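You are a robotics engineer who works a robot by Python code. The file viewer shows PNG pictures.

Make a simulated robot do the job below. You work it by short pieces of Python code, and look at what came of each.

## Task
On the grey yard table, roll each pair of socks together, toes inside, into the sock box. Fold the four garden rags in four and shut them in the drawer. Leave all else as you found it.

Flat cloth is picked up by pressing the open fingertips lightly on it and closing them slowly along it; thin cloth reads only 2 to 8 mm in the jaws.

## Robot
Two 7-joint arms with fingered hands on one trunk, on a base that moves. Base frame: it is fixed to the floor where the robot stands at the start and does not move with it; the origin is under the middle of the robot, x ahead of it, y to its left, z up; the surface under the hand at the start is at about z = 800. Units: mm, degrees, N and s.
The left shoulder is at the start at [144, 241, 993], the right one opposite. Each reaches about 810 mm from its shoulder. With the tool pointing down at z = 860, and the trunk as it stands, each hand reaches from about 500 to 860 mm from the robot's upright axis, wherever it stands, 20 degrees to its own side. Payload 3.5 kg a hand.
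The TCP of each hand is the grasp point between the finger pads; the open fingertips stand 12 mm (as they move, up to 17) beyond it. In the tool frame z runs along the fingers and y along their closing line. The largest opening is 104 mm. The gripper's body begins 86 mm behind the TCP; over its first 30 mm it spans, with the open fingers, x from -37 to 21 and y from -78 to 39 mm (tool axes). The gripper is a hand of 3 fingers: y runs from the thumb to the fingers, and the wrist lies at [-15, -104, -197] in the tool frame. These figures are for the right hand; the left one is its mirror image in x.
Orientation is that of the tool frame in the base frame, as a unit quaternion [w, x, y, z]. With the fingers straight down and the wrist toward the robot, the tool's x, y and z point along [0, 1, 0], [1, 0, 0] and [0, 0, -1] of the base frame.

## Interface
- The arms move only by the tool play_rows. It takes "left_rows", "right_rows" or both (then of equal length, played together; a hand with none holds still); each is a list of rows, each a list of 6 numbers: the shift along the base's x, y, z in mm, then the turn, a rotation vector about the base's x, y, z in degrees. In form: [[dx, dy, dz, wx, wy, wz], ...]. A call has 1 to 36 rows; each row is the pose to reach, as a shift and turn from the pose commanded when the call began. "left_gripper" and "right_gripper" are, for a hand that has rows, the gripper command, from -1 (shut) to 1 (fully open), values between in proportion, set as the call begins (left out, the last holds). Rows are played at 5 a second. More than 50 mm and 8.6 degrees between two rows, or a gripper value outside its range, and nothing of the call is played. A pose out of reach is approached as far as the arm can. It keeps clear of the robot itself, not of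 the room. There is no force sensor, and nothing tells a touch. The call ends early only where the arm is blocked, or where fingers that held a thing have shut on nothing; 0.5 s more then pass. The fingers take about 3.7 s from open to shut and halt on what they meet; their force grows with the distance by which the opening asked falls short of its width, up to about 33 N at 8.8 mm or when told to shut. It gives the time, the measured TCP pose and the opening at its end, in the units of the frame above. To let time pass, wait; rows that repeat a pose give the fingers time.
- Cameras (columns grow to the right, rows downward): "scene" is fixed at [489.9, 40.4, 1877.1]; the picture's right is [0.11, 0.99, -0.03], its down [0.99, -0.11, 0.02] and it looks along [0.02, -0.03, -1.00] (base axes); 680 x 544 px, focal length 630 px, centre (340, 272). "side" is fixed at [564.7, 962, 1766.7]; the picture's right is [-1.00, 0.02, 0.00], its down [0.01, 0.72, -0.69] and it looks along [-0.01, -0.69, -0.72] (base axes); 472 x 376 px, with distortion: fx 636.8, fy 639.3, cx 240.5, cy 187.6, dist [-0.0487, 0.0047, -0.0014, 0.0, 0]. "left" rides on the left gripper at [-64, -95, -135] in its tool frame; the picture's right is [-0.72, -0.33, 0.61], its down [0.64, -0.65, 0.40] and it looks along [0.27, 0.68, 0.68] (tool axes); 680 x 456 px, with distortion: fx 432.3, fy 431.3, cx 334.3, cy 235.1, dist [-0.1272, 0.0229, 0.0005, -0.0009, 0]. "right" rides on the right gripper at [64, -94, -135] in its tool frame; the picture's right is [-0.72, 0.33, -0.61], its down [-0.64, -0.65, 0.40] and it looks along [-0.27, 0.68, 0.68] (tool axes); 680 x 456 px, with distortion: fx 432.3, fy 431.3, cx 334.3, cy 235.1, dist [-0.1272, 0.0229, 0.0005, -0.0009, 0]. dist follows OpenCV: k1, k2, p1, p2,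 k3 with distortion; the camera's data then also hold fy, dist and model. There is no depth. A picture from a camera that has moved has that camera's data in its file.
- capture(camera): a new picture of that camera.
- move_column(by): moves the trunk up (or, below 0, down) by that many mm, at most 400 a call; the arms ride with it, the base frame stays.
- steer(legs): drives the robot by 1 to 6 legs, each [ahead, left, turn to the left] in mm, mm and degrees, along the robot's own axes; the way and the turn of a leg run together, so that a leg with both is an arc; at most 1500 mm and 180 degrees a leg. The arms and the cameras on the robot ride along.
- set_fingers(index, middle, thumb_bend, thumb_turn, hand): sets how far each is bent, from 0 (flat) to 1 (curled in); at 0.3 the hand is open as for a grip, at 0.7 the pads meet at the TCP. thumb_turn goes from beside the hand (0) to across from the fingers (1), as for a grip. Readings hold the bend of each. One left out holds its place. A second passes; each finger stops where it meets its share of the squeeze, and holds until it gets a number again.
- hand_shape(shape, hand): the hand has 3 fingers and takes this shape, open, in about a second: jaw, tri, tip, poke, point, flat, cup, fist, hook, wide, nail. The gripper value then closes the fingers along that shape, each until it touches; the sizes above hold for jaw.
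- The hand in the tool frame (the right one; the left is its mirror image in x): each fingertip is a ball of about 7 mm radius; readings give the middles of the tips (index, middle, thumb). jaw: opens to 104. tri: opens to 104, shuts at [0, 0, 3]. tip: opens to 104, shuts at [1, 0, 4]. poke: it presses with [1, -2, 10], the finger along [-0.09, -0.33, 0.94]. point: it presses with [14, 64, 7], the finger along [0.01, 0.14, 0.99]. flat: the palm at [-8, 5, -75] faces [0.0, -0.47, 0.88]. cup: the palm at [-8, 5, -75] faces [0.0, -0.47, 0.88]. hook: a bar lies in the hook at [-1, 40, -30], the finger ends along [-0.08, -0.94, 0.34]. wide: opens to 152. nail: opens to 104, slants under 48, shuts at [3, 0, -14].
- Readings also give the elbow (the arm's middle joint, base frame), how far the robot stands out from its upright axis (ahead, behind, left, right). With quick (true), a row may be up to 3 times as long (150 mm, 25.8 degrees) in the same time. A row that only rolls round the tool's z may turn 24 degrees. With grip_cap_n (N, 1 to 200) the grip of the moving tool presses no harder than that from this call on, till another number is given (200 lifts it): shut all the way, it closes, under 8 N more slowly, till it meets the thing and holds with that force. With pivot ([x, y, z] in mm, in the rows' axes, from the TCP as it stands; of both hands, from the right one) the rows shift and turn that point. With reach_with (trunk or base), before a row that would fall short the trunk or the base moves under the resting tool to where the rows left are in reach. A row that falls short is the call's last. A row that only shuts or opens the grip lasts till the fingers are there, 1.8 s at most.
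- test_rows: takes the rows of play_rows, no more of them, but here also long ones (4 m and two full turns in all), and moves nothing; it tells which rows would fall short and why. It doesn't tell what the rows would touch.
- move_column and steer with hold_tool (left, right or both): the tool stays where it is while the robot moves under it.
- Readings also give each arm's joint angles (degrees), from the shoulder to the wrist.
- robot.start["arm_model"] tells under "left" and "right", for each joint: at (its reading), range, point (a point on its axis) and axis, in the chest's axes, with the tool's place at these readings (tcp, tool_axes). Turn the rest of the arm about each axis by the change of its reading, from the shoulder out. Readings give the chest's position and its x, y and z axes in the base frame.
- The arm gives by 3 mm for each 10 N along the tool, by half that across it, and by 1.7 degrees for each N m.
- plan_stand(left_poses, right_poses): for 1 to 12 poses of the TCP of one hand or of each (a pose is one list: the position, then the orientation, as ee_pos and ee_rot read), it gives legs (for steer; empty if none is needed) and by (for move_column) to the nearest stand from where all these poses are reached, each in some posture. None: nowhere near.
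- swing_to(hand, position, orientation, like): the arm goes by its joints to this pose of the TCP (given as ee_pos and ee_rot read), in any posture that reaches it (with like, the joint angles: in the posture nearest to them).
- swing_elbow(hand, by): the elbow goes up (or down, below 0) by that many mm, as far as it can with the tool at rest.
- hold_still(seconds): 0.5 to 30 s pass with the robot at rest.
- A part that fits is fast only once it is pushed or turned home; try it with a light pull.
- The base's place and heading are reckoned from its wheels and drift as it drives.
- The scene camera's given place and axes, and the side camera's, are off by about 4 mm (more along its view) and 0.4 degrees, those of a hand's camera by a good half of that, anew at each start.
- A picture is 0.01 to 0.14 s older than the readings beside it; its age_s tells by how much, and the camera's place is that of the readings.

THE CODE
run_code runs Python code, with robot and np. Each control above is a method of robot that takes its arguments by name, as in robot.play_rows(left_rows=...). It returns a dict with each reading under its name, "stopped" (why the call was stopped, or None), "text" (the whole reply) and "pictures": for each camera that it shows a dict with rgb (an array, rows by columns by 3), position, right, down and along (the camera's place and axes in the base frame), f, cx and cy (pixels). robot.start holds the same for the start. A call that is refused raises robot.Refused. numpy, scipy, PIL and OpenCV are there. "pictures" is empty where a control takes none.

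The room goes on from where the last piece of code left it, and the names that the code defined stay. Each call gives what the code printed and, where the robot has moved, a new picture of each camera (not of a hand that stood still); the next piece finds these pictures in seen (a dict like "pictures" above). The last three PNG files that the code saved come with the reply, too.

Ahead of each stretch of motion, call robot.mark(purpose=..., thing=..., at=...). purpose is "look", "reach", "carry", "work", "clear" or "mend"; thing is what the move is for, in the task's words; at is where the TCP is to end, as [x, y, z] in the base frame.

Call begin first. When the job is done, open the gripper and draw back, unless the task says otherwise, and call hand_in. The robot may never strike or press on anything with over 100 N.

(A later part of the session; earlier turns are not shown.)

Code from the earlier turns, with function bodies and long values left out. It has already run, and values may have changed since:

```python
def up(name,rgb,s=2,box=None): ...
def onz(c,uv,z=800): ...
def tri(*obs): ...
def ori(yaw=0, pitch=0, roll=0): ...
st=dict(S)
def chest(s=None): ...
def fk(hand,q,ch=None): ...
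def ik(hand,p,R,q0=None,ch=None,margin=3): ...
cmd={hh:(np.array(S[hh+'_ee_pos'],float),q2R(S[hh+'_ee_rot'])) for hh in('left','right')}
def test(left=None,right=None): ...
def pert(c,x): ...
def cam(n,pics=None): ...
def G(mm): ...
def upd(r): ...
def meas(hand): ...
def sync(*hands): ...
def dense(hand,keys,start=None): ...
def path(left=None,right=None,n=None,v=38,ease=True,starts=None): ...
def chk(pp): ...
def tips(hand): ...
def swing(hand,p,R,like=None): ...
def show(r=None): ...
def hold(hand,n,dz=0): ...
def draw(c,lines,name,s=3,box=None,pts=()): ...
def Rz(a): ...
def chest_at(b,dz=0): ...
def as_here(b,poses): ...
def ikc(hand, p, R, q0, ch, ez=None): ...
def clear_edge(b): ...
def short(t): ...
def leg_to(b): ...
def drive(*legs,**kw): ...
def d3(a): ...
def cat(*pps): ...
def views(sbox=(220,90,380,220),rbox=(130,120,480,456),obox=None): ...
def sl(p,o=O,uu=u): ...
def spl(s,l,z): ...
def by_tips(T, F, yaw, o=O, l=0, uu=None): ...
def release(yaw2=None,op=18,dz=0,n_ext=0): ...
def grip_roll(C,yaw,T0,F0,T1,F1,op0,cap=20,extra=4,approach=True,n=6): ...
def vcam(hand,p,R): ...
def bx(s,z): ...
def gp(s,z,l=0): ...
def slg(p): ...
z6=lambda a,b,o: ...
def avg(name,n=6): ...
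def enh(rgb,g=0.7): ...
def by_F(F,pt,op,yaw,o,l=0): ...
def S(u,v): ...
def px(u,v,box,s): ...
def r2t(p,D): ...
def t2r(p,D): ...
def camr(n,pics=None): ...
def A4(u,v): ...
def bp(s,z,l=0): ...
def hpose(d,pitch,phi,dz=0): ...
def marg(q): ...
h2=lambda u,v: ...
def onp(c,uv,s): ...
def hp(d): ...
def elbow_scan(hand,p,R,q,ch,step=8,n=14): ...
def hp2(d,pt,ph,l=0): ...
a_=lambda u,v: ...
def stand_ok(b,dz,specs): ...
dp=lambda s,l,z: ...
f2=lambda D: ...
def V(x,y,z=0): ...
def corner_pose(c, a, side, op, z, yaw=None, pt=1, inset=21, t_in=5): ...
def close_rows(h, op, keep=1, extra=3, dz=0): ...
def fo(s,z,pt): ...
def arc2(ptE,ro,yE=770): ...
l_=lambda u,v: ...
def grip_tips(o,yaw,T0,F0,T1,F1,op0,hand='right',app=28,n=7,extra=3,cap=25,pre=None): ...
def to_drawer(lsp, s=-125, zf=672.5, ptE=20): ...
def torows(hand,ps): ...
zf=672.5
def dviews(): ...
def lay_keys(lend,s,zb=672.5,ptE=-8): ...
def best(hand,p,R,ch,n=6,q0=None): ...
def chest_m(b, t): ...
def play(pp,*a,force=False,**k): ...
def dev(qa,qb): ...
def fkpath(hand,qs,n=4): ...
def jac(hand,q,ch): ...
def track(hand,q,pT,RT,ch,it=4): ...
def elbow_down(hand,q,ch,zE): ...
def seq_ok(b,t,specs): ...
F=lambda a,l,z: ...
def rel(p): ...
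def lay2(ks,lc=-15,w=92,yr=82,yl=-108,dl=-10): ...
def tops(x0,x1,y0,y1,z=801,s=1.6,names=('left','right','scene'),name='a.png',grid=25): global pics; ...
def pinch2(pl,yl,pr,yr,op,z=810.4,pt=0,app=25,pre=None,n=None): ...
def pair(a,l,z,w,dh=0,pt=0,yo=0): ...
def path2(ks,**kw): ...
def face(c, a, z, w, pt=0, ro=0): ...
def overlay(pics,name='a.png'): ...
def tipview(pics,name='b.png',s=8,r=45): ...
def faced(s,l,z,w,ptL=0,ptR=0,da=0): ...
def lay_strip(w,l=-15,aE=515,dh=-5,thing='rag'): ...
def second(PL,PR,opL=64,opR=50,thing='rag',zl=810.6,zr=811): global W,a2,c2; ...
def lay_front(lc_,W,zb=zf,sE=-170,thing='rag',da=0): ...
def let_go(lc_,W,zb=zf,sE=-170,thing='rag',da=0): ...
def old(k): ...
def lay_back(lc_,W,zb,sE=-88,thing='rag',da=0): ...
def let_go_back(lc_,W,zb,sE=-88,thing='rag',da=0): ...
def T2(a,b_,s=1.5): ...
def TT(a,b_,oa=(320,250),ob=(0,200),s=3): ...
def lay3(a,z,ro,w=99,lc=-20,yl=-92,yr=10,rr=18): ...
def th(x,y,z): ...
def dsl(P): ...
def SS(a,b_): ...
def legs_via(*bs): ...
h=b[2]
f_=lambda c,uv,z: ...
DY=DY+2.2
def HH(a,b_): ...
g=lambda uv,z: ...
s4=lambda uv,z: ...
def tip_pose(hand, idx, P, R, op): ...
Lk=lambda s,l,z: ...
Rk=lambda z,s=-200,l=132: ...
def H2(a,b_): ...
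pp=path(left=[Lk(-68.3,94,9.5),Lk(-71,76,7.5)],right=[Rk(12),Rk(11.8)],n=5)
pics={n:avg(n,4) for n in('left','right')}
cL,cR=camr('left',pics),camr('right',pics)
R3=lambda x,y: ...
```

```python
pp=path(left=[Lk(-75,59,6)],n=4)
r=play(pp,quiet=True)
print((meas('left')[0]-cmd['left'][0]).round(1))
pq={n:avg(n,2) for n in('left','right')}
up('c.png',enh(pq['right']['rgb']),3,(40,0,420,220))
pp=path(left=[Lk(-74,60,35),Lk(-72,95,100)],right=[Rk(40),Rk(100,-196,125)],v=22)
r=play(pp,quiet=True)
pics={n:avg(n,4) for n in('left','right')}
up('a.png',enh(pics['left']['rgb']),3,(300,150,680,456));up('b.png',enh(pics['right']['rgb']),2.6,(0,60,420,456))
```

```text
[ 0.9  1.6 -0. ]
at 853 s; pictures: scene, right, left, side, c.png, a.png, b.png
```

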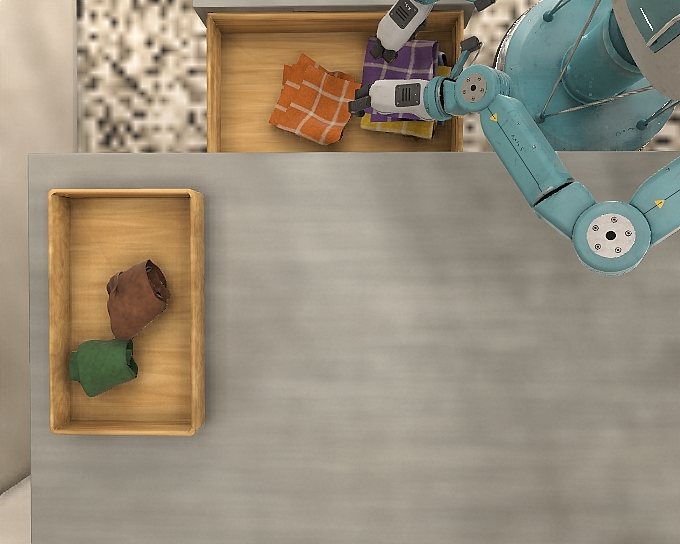

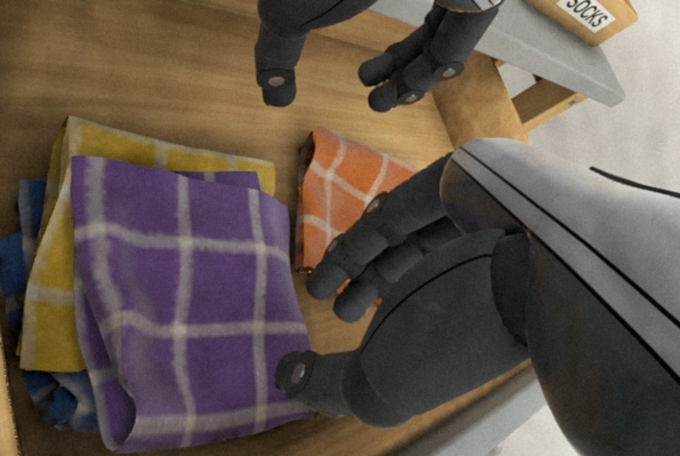

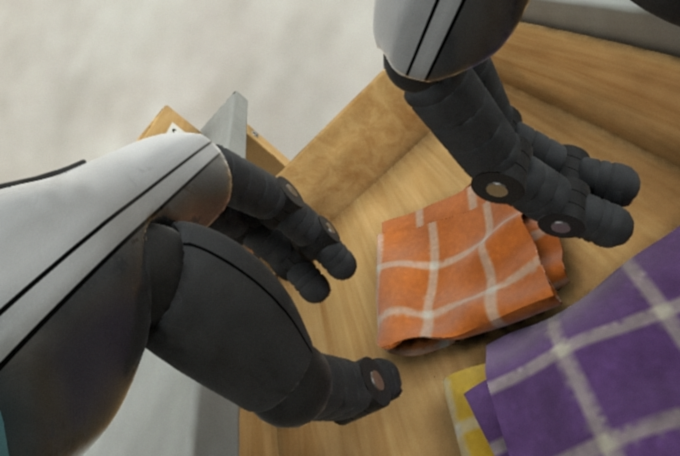

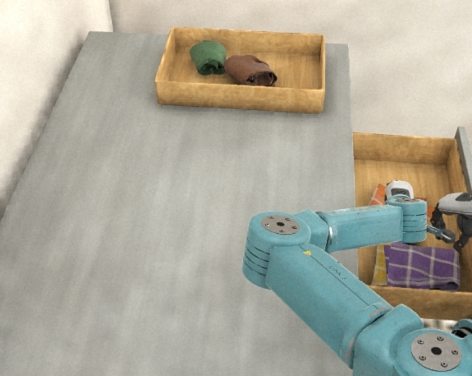

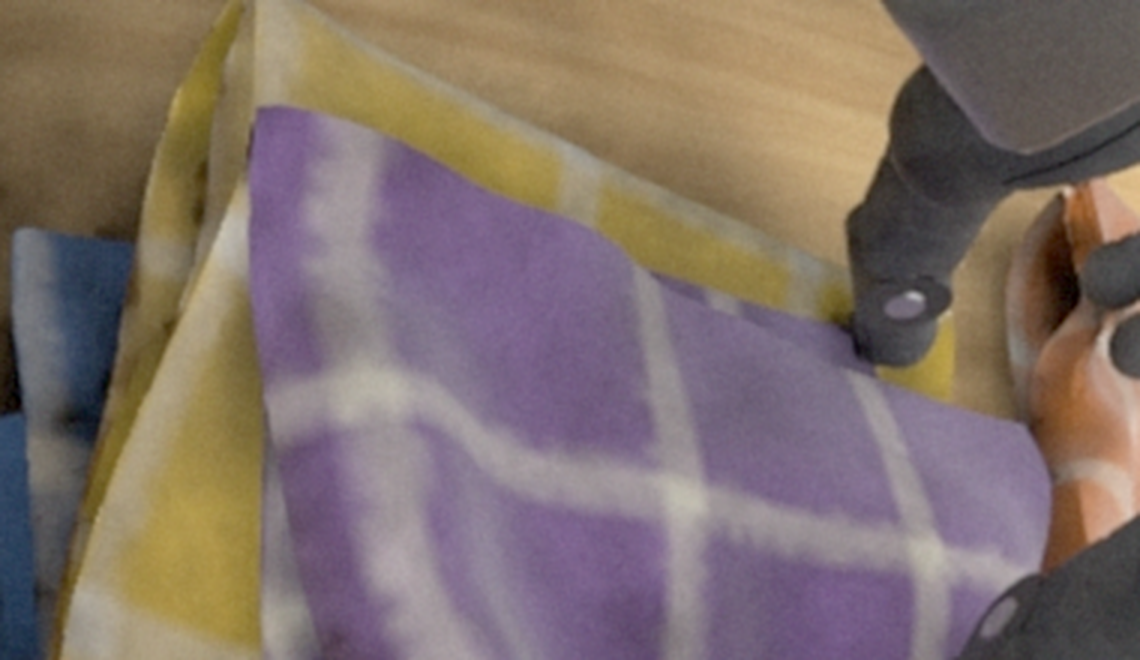

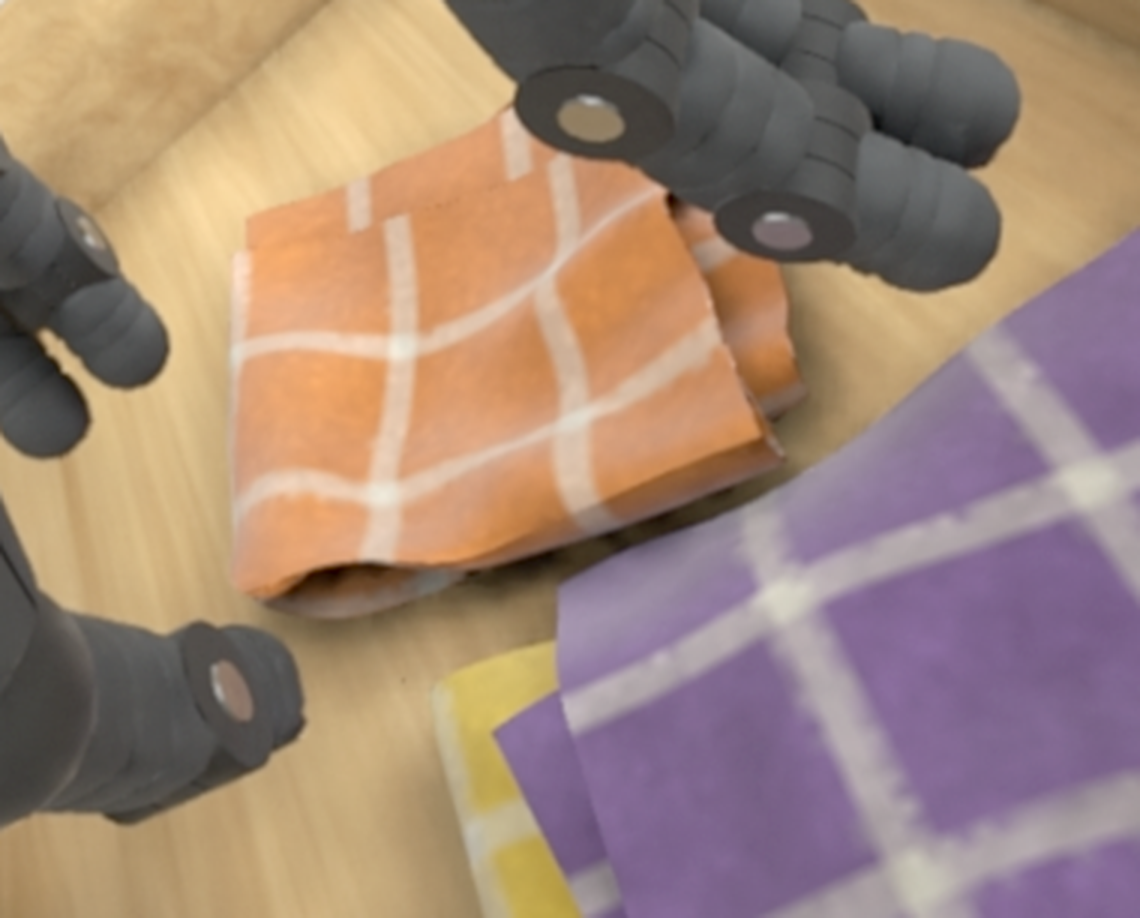

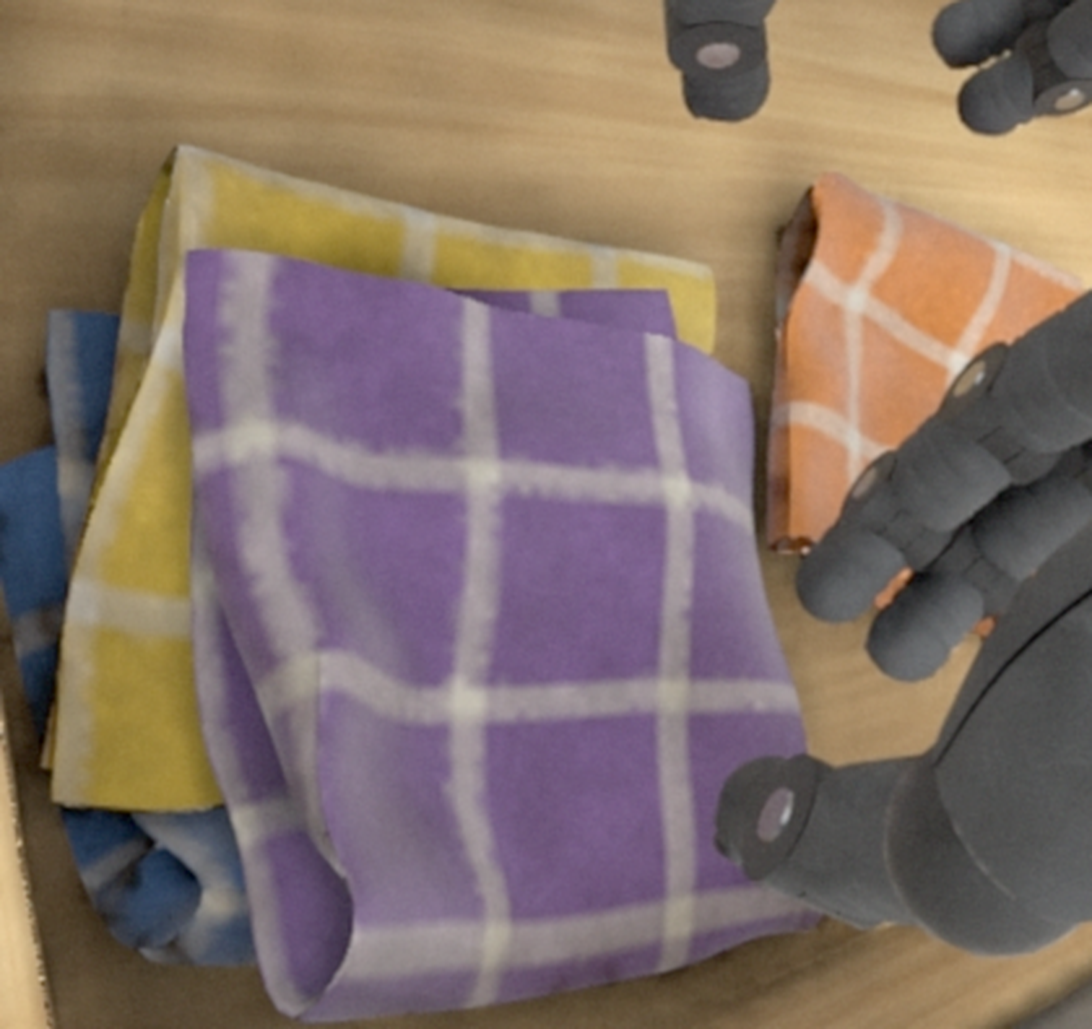

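```python
cL,cR=camr('left',pics),camr('right',pics)
def H3(a,b_):
    P,e=tri((cL,((a[0]+.5)/3-.5+300,(a[1]+.5)/3-.5+150)),(cR,((b_[0]+.5)/2.6-.5,(b_[1]+.5)/2.6-.5+60)));return dsl(P).tolist(),e[0]
for nm,a,b_ in[('B',(495,734),(667,290)),('A',(558,585),(748,380)),('stripe end',(570,715),(657,335)),('B stripe',(575,893),(543,292)),('x',(787,597),(678,492)),('x',(918,885),(483,472)),('x',(1090,485),(674,694)),('yellow corner',(433,690),(712,266)),('o x4',(383,494),(855,298)),('o x2',(575,420),(853,440)),('o x3',(402,350),(960,362))]: print(nm,H3(a,b_))
```

```text
B ([-65.9, 56.9, 1.6], 0.2)
A ([-88.0, 27.9, -12.2], 0.1)
stripe end ([-82.0, 66.6, 7.4], 0.2)
B stripe ([-66.6, 92.2, 1.5], 0.8)
x ([-124.3, 70.5, 4.9], 0.2)
x ([-114.9, 120.2, 5.8], 0.2)
x ([-173.0, 81.8, -2.1], 0.1)
yellow corner ([-58.1, 40.4, 1.7], 0.4)
o x4 ([-66.0, -12.3, -1.0], 0.2)
o x2 ([-111.1, 0.4, -6.3], 0.2)
o x3 ([-84.1, -61.7, -13.3], 0.4)
at 853 s; pictures: none, as the robot has not moved
```

```python
RO=ori(DY,-6)
Ok=lambda z,s=-178,l=-103,R=RO,op=40:tip_pose('right',1,dp(s,l,zf+z),R,op)
Lup=(F(500,150,900),ori(h-45,0))
pp=path(left=[Lk(-66,120,170),Lup],right=[Ok(95,-180,0,ori(DY+18,-3)),Ok(25)],v=24)
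print(chk(pp));print(test(right=[Ok(25),Ok(-9)]))
print(st['trunk travel left (down, up)'],rel(Ok(-9)[0]))
```

```text
True
right hand would fall short: row 2 (row 2: the arm is stretched; short by 21.0 mm and 0.0 degrees; the last pose is in reach with the trunk moved by -100.0 mm; with reach_with the robot looks for a place from which the rows are in reach)
right fingertips at the last pose, as now bent (base frame): [[171.0, -39.0, 665.0], [154.0, -39.0, 665.0], [167.0, 1.0, 670.0]]
[-195.0, 559.0] [709. -93. 670.]
at 853 s; pictures: scene, side
```

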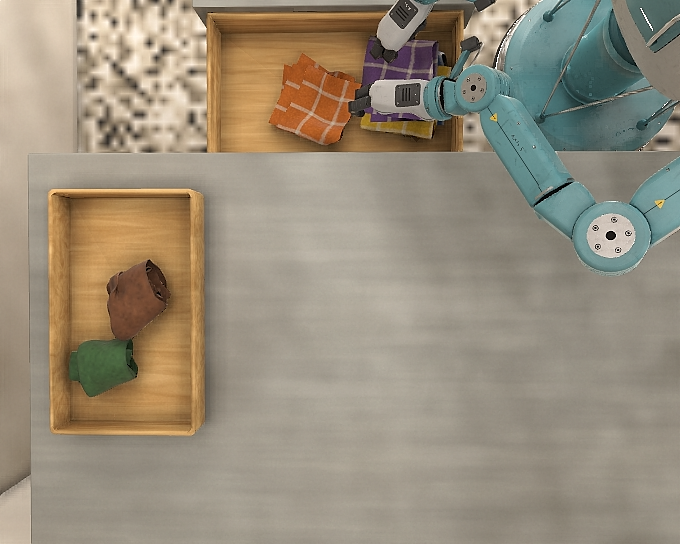

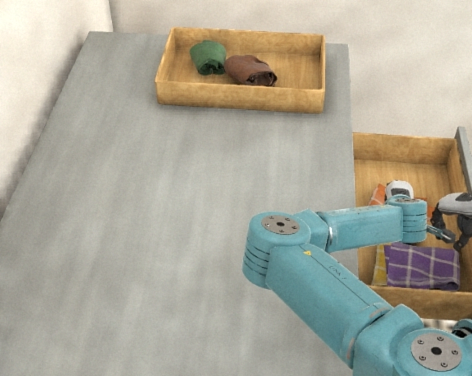

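```python
Lup=(F(520,150,1000),ori(h-45,0))
pp=path(left=[Lk(-66,115,190),Lup],right=[Ok(125,-180,0,ori(DY+18,-3)),Ok(135)],v=26)
robot.mark(purpose='mend',thing='orange garden rag',at=[float(x) for x in Ok(35)[0]])
r=play(pp,rg=40,quiet=True)
r=robot.move_column(by=-100);upd(r);sync();print(r['stopped']);show()
print([dsl(t).tolist() for t in tips('right')])
pics={n:avg(n,4) for n in('left','right')}
cL,cR=camr('left',pics),camr('right',pics)
up('a.png',enh(pics['left']['rgb']),4,(300,100,600,330));up('b.png',enh(pics['right']['rgb']),2.6,(0,100,440,456))
```

```text
None
t=858.0 stop=None base=[73.1, 688.4, -75.2] chest=[104.3, 569.3, 1001.3]
 left p=[351.9 225.4 901. ] err=[0. 0. 0.] aerr=0.0 open=40.9 q=[98, 51, -53, 123, 83, -84, 24] elb=[607.0, 467.0, 966.0]
 right p=[165.2 -19.6 716.1] err=[0. 0. 0.] aerr=0.0 open=37.5 q=[82, 7, -52, 68, 22, -90, 58] elb=[-70.0, 222.0, 865.0]
[[-160.6, -101.1, 37.7], [-177.8, -101.8, 36.7], [-167.1, -46.5, 44.0]]
at 858 s; pictures: scene, right, left, side, a.png, b.png
```

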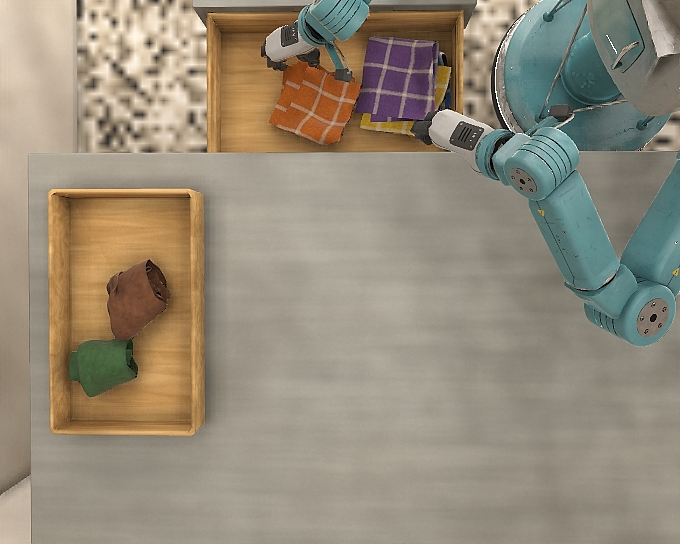

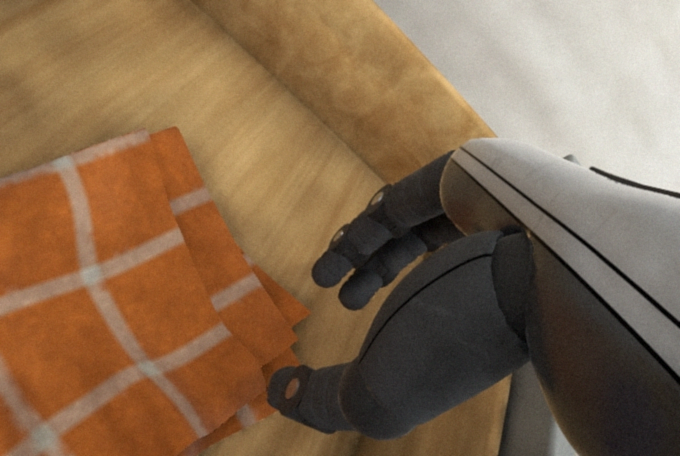

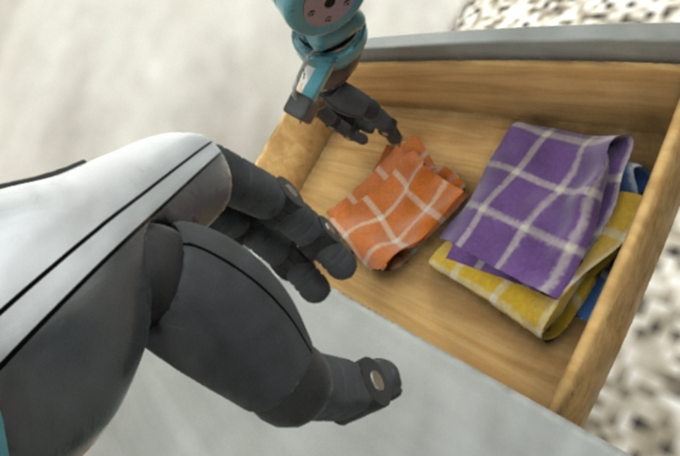

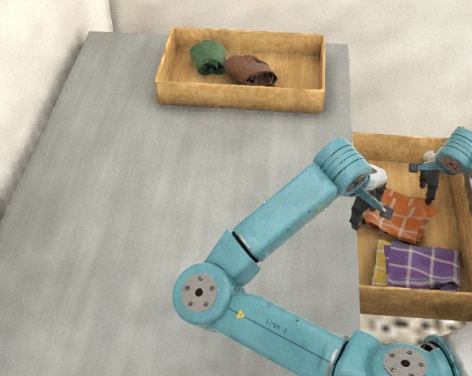

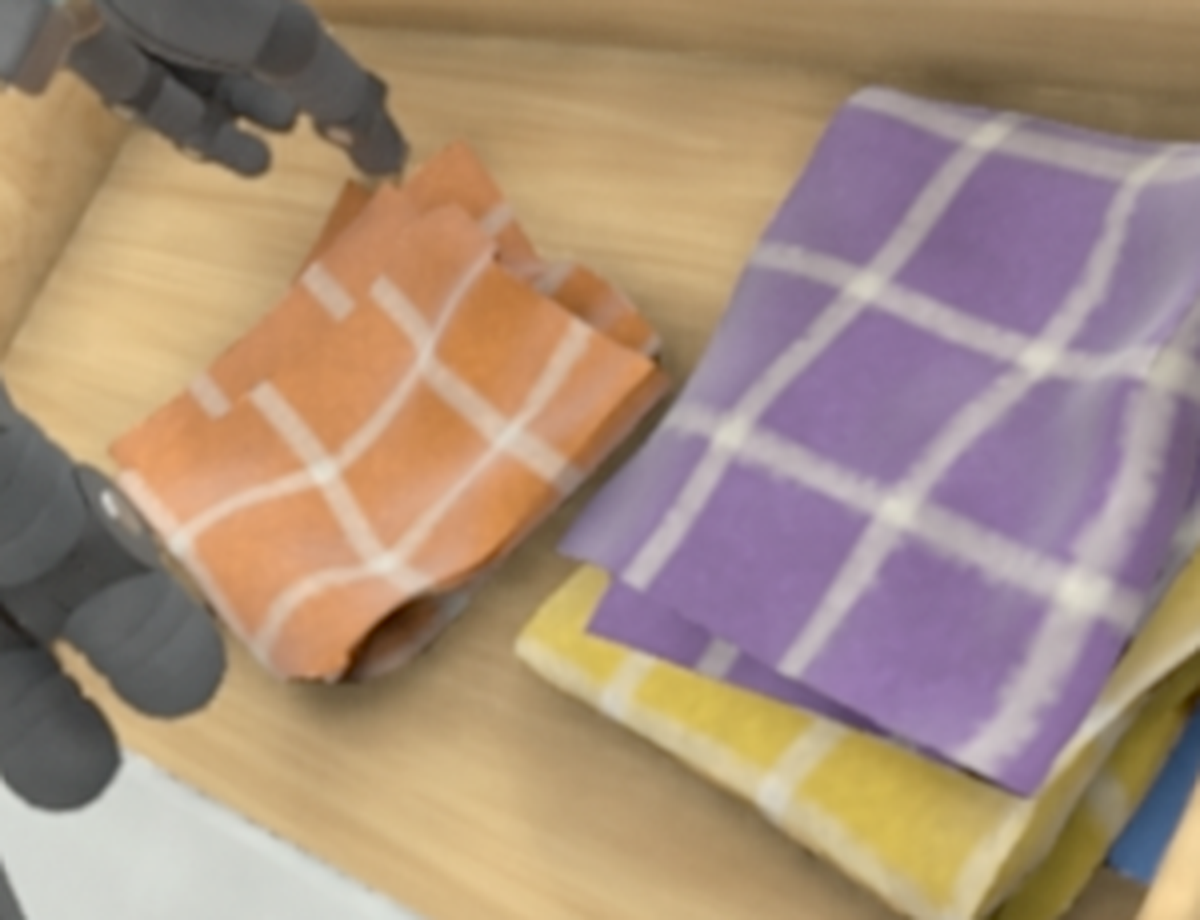

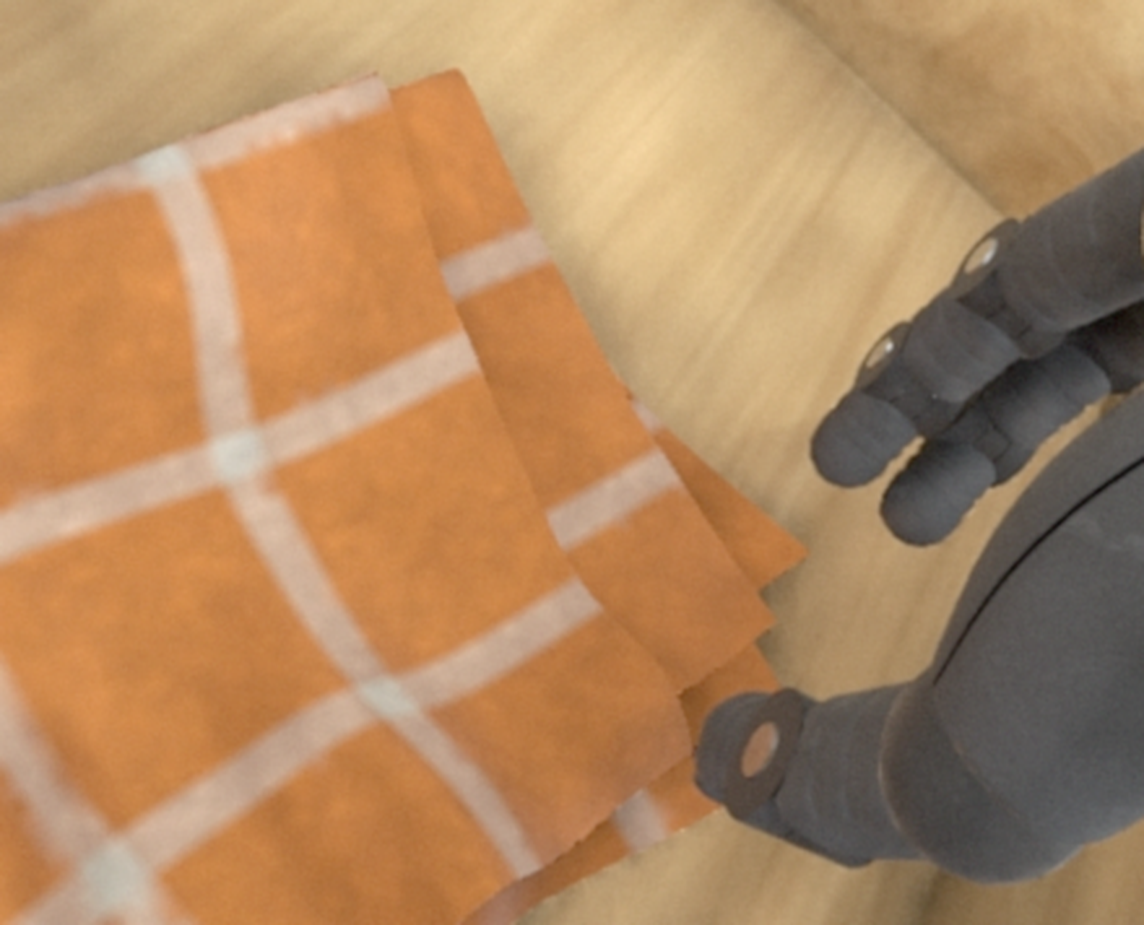

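```python
def H4(a,b_):
    P,e=tri((cL,((a[0]+.5)/4-.5+300,(a[1]+.5)/4-.5+100)),(cR,((b_[0]+.5)/2.6-.5,(b_[1]+.5)/2.6-.5+100)));return dsl(P).tolist(),e[0]
for nm,a,b_ in[('B',(347,180),(808,551)),('A',(458,205),(693,753)),('x1',(427,357),(386,697)),('x3',(323,470),(237,458)),('x2',(512,437),(117,877)),('st',(380,283),(588,595)),('st2',(310,270),(668,470)),('foldfar',(110,450),(460,70)),('D stripe',(508,212),(652,842))]: print(nm,H4(a,b_))
gR=lambda uv,z:dsl(onz(cR,((uv[0]+.5)/2.6-.5,(uv[1]+.5)/2.6-.5+100),zf+z)).tolist()
for z in(-14,-8,-2): print(z,'B',gR((808,551),z),'S',gR((774,625),z),'A',gR((693,753),z),'Bedge',gR((630,395),z))
gL=lambda uv,z:dsl(onz(cL,((uv[0]+.5)/4-.5+300,(uv[1]+.5)/4-.5+100),zf+z)).tolist()
print('D',gL((462,140),-12),'B',gL((347,180),-12))
```

```text
B ([-180.8, -101.5, -2.6], 0.6)
A ([-180.0, -54.7, -3.9], 0.7)
x1 ([-128.7, -32.2, 0.9], 0.5)
x3 ([-87.7, -49.2, -1.8], 0.5)
x2 ([-113.0, 8.1, 0.7], 0.3)
st ([-148.3, -66.6, -2.7], 0.1)
st2 ([-147.6, -96.2, -2.6], 0.3)
foldfar ([-68.7, -130.7, 4.0], 0.2)
D stripe ([-182.3, -38.3, -6.9], 0.8)
-14 B [-186.2, -107.9, -14.0] S [-187.2, -89.3, -14.0] A [-184.8, -57.8, -14.0] Bedge [-135.2, -110.1, -14.0]
-8 B [-183.7, -104.5, -8.0] S [-184.7, -86.5, -8.0] A [-182.4, -56.0, -8.0] Bedge [-134.3, -106.7, -8.0]
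-2 B [-181.3, -101.2, -2.0] S [-182.3, -83.7, -2.0] A [-180.0, -54.1, -2.0] Bedge [-133.4, -103.3, -2.0]
D [-205.5, -74.0, -12.0] B [-184.9, -111.5, -12.0]
at 858 s; pictures: none, as the robot has not moved
```

```python
RO=ori(DY,-4.5)
pp=path(right=[Ok(14,-175.5,-99,RO),Ok(-3,-175.5,-98.5,RO)],n=5)
r=play(pp,quiet=True)
print((meas('right')[0]-cmd['right'][0]).round(1),[dsl(t).tolist() for t in tips('right')])
up('b.png',enh(avg('right',3)['rgb']),3,(150,170,480,456))
```

```text
[ 0.3 -0.7  0.8] [[-158.3, -98.2, -1.5], [-175.5, -98.9, -2.4], [-164.7, -43.5, 3.7]]
at 860 s; pictures: scene, right, side, b.png
```

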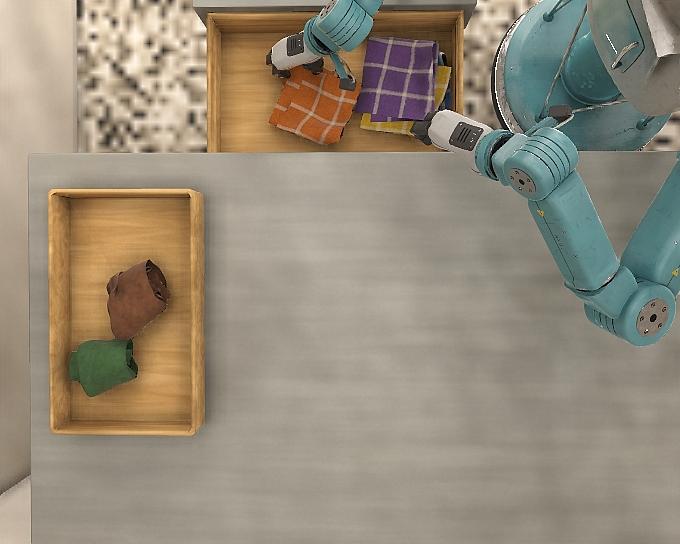

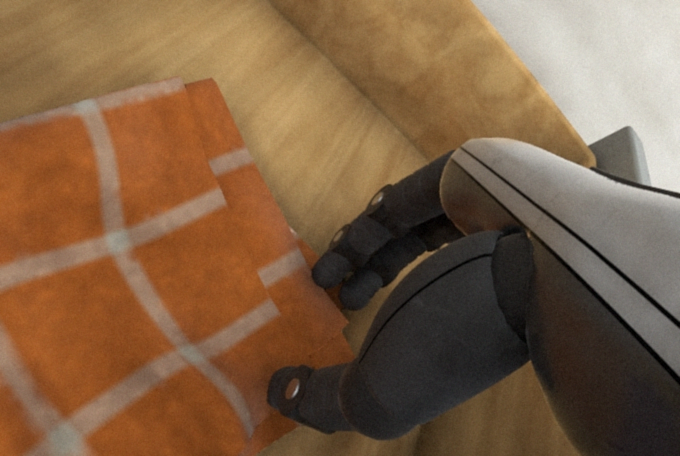

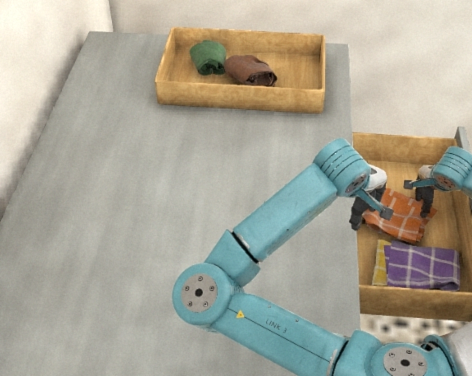

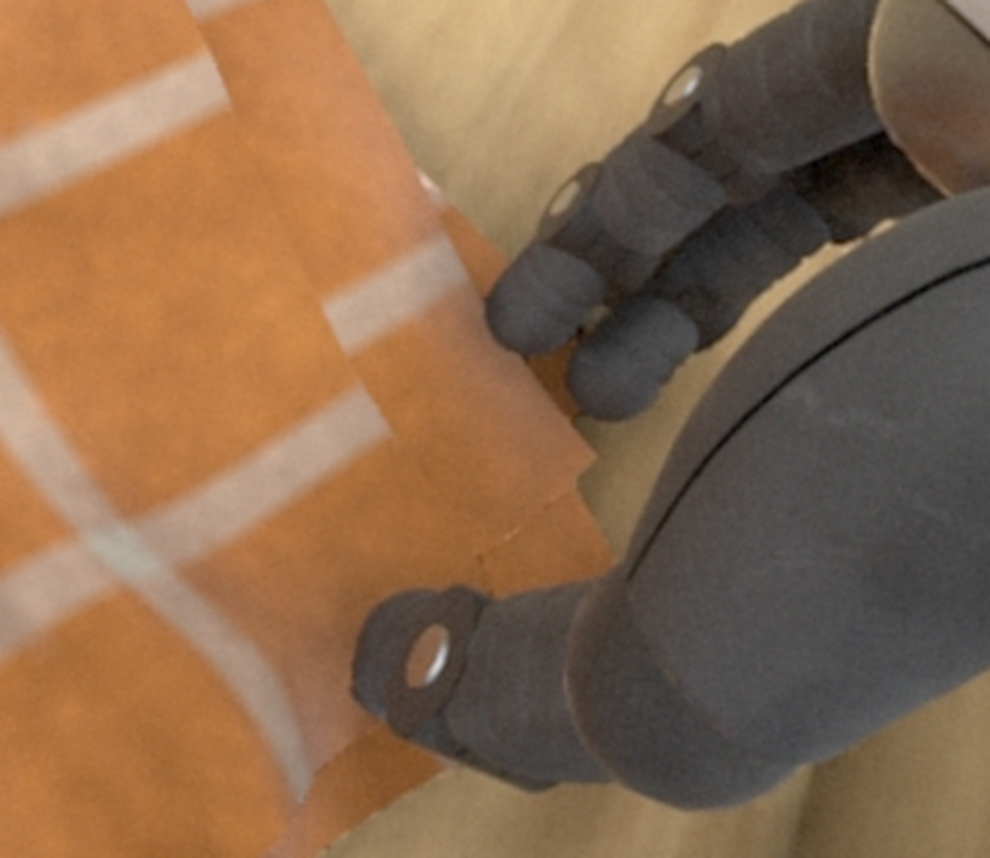

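```python
r=play({'right':hold('right',6,-0.8)},rg=14,quiet=True)
print((meas('right')[0]-cmd['right'][0]).round(1),[dsl(t).tolist() for t in tips('right')],st['right_opening'])
up('c.png',enh(avg('right',2)['rgb']),3,(150,170,480,456))
p0,R_=cmd['right']
r=play(path(right=[(p0+V(0,0,25),R_),(p0+V(-8,8,62),R_)],n=4),quiet=True)
pics={n:avg(n,4) for n in('left','right')}
cL,cR=camr('left',pics),camr('right',pics)
up('a.png',enh(pics['left']['rgb']),4,(300,100,600,330));up('b.png',enh(pics['right']['rgb']),2.6,(0,100,440,456))
```

```text
[ 0.3 -0.1  0.1] [[-157.8, -82.1, -2.6], [-175.1, -82.9, -2.5], [-162.7, -61.6, 1.9]] 9.8
at 864 s; pictures: scene, right, side, c.png, a.png, b.png
```

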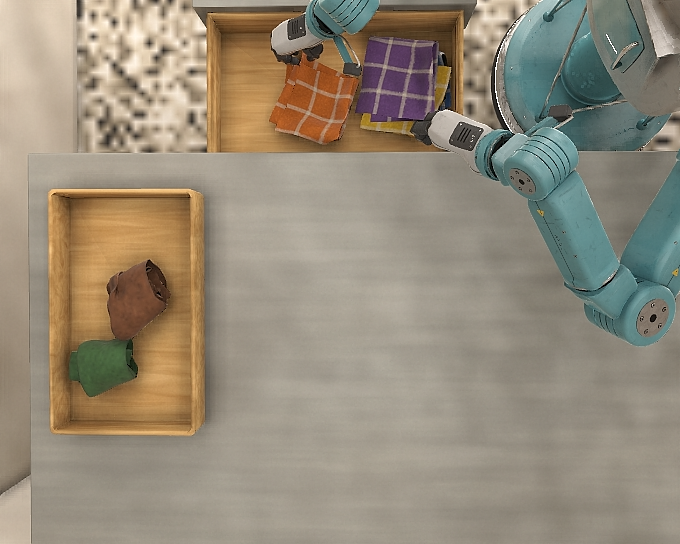

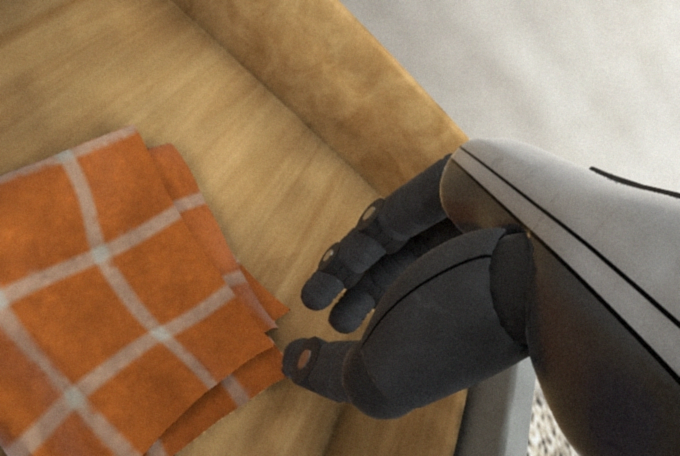

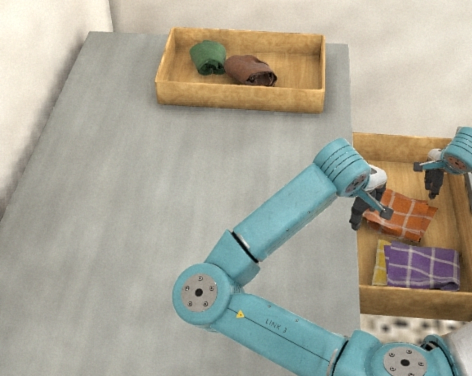

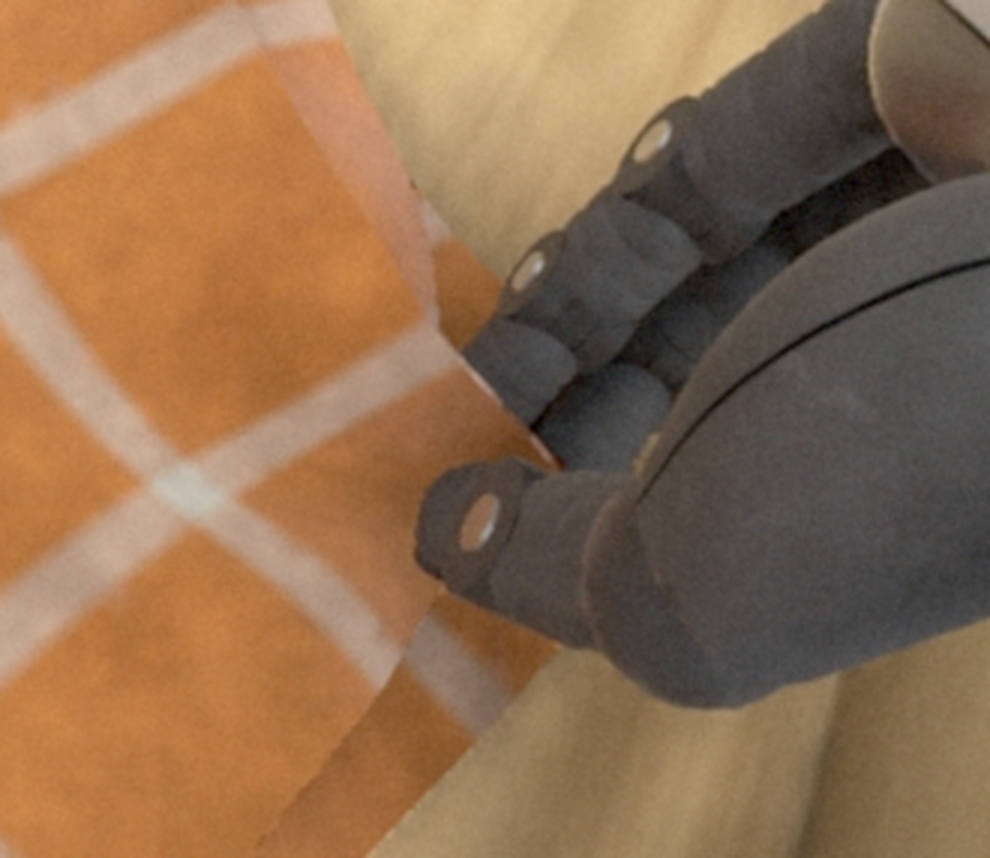

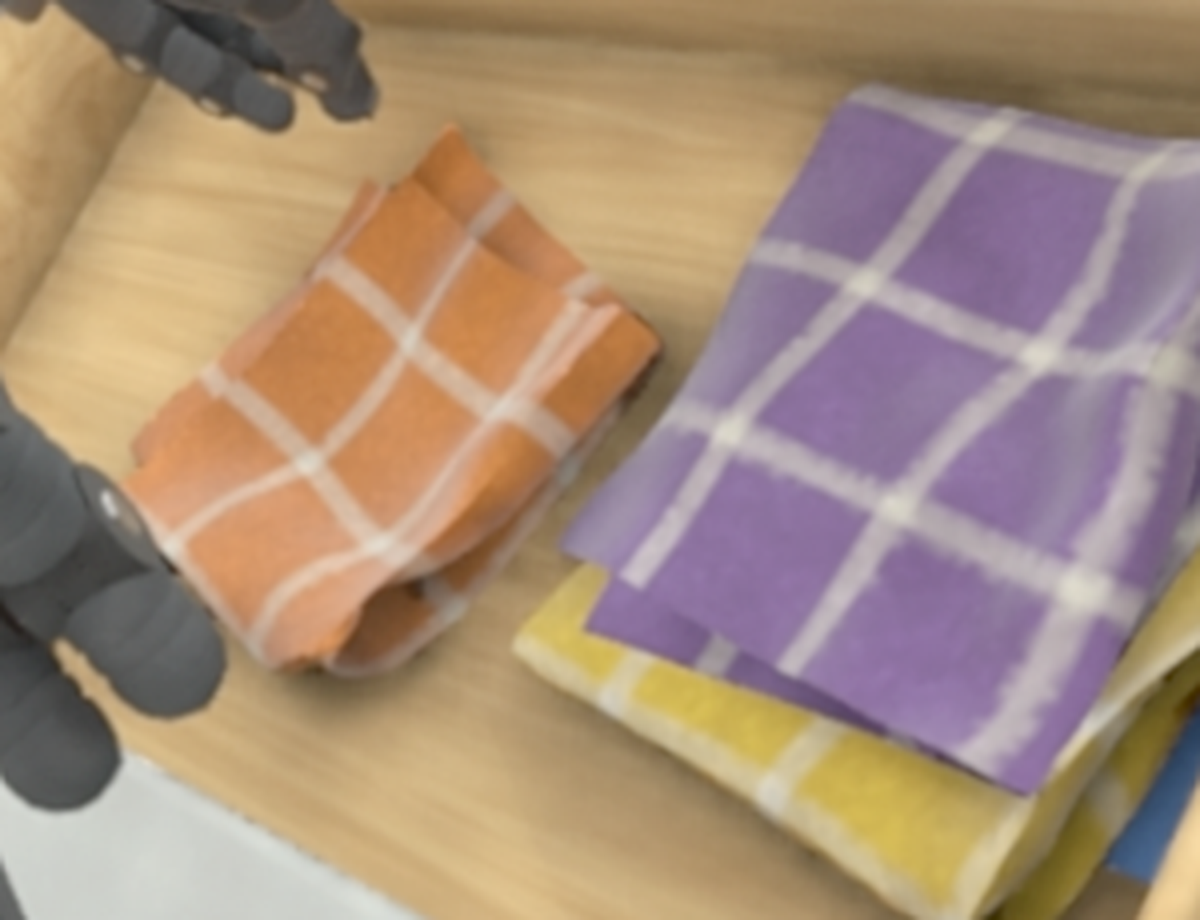

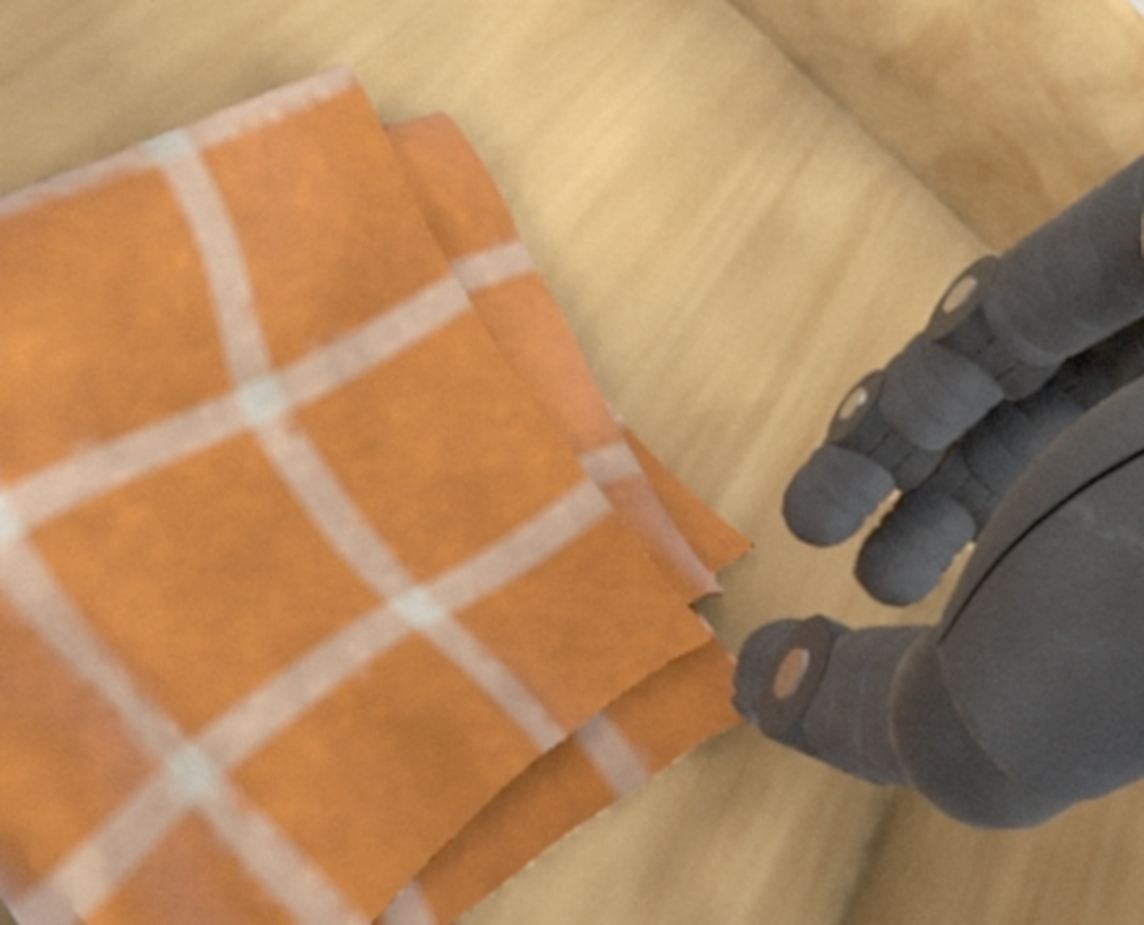

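```python
for nm,a,b_ in[('S',(368,180),(722,592)),('A',(412,178),(713,635)),('x1',(410,342),(415,607)),('x3',(311,463),(260,398)),('x2',(497,412),(190,772)),('D stripe',(507,197),(632,783)),('top stripe',(473,235),(550,742))]: print(nm,H4(a,b_))
for z in(-8,-2,6): print(z,'B',gR((753,545),z),'D',gL((450,122),z))
up('c.png',enh(avg('scene',8)['rgb'],0.9),5,(255,25,465,155))
```

```text
S ([-173.4, -72.9, 16.4], 1.5)
A ([-182.1, -70.6, 2.8], 0.4)
x1 ([-131.5, -41.6, 0.1], 0.2)
x3 ([-87.7, -55.2, -1.9], 0.2)
x2 ([-117.9, 0.7, 2.0], 0.5)
D stripe ([-185.0, -39.3, -4.6], 0.4)
top stripe ([-164.6, -33.8, 6.7], 0.6)
-8 B [-184.4, -98.2, -8.0] D [-208.7, -78.5, -8.0]
-2 B [-182.3, -94.9, -2.0] D [-205.3, -72.6, -2.0]
6 B [-179.4, -90.5, 6.0] D [-200.8, -64.6, 6.0]
at 864 s; pictures: c.png
```

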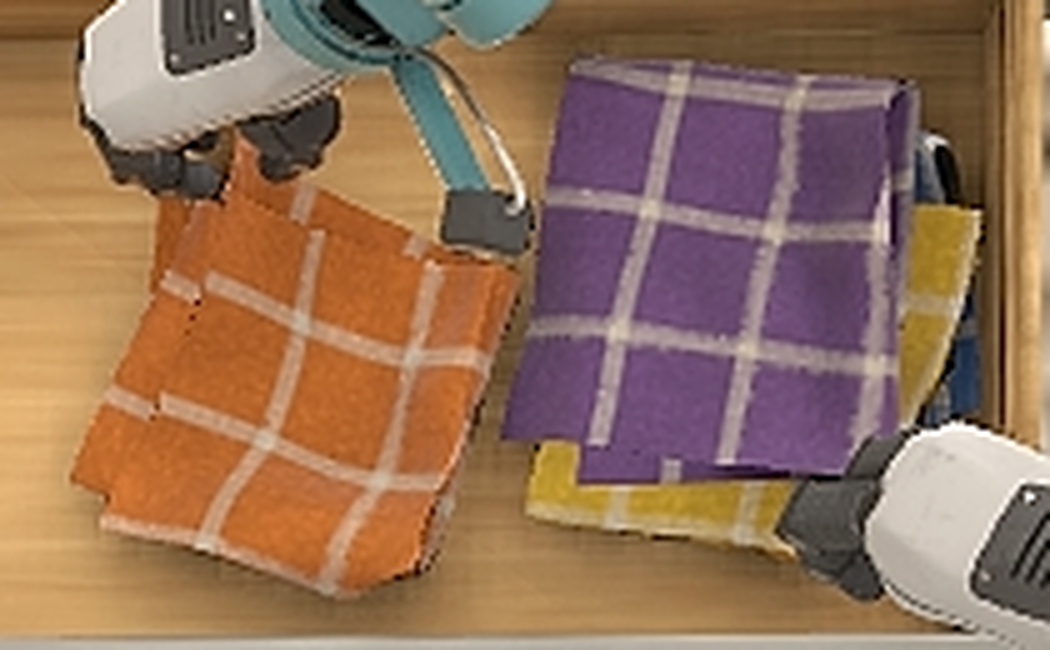

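```python
RP=ori(DY+90,-4.5)
Pk=lambda z,s=-71,l=64,R=RP:tip_pose('right',1,dp(s,l,zf+z),R,40)
pp=path(right=[Pk(75,-120,-20,ori(DY+45,-4.5)),Pk(42,-72,60,ori(DY+86,-4.5)),Pk(22)],v=26)
print(len(pp['right']),chk(cat(pp,{'right':[Pk(3)]})))
robot.mark(purpose='mend',thing='purple garden rag',at=[float(x) for x in Pk(3)[0]])
r=play(pp,rg=40,quiet=True)
print([dsl(t).tolist() for t in tips('right')])
pics={n:avg(n,3) for n in('left','right')}
cL,cR=camr('left',pics),camr('right',pics)
up('b.png',enh(pics['right']['rgb']),2.6,(0,100,440,456))
```

```text
20 True
[[-70.2, 81.1, 20.0], [-69.8, 63.8, 19.8], [-125.1, 75.8, 25.6]]
at 868 s; pictures: scene, right, side, b.png
```

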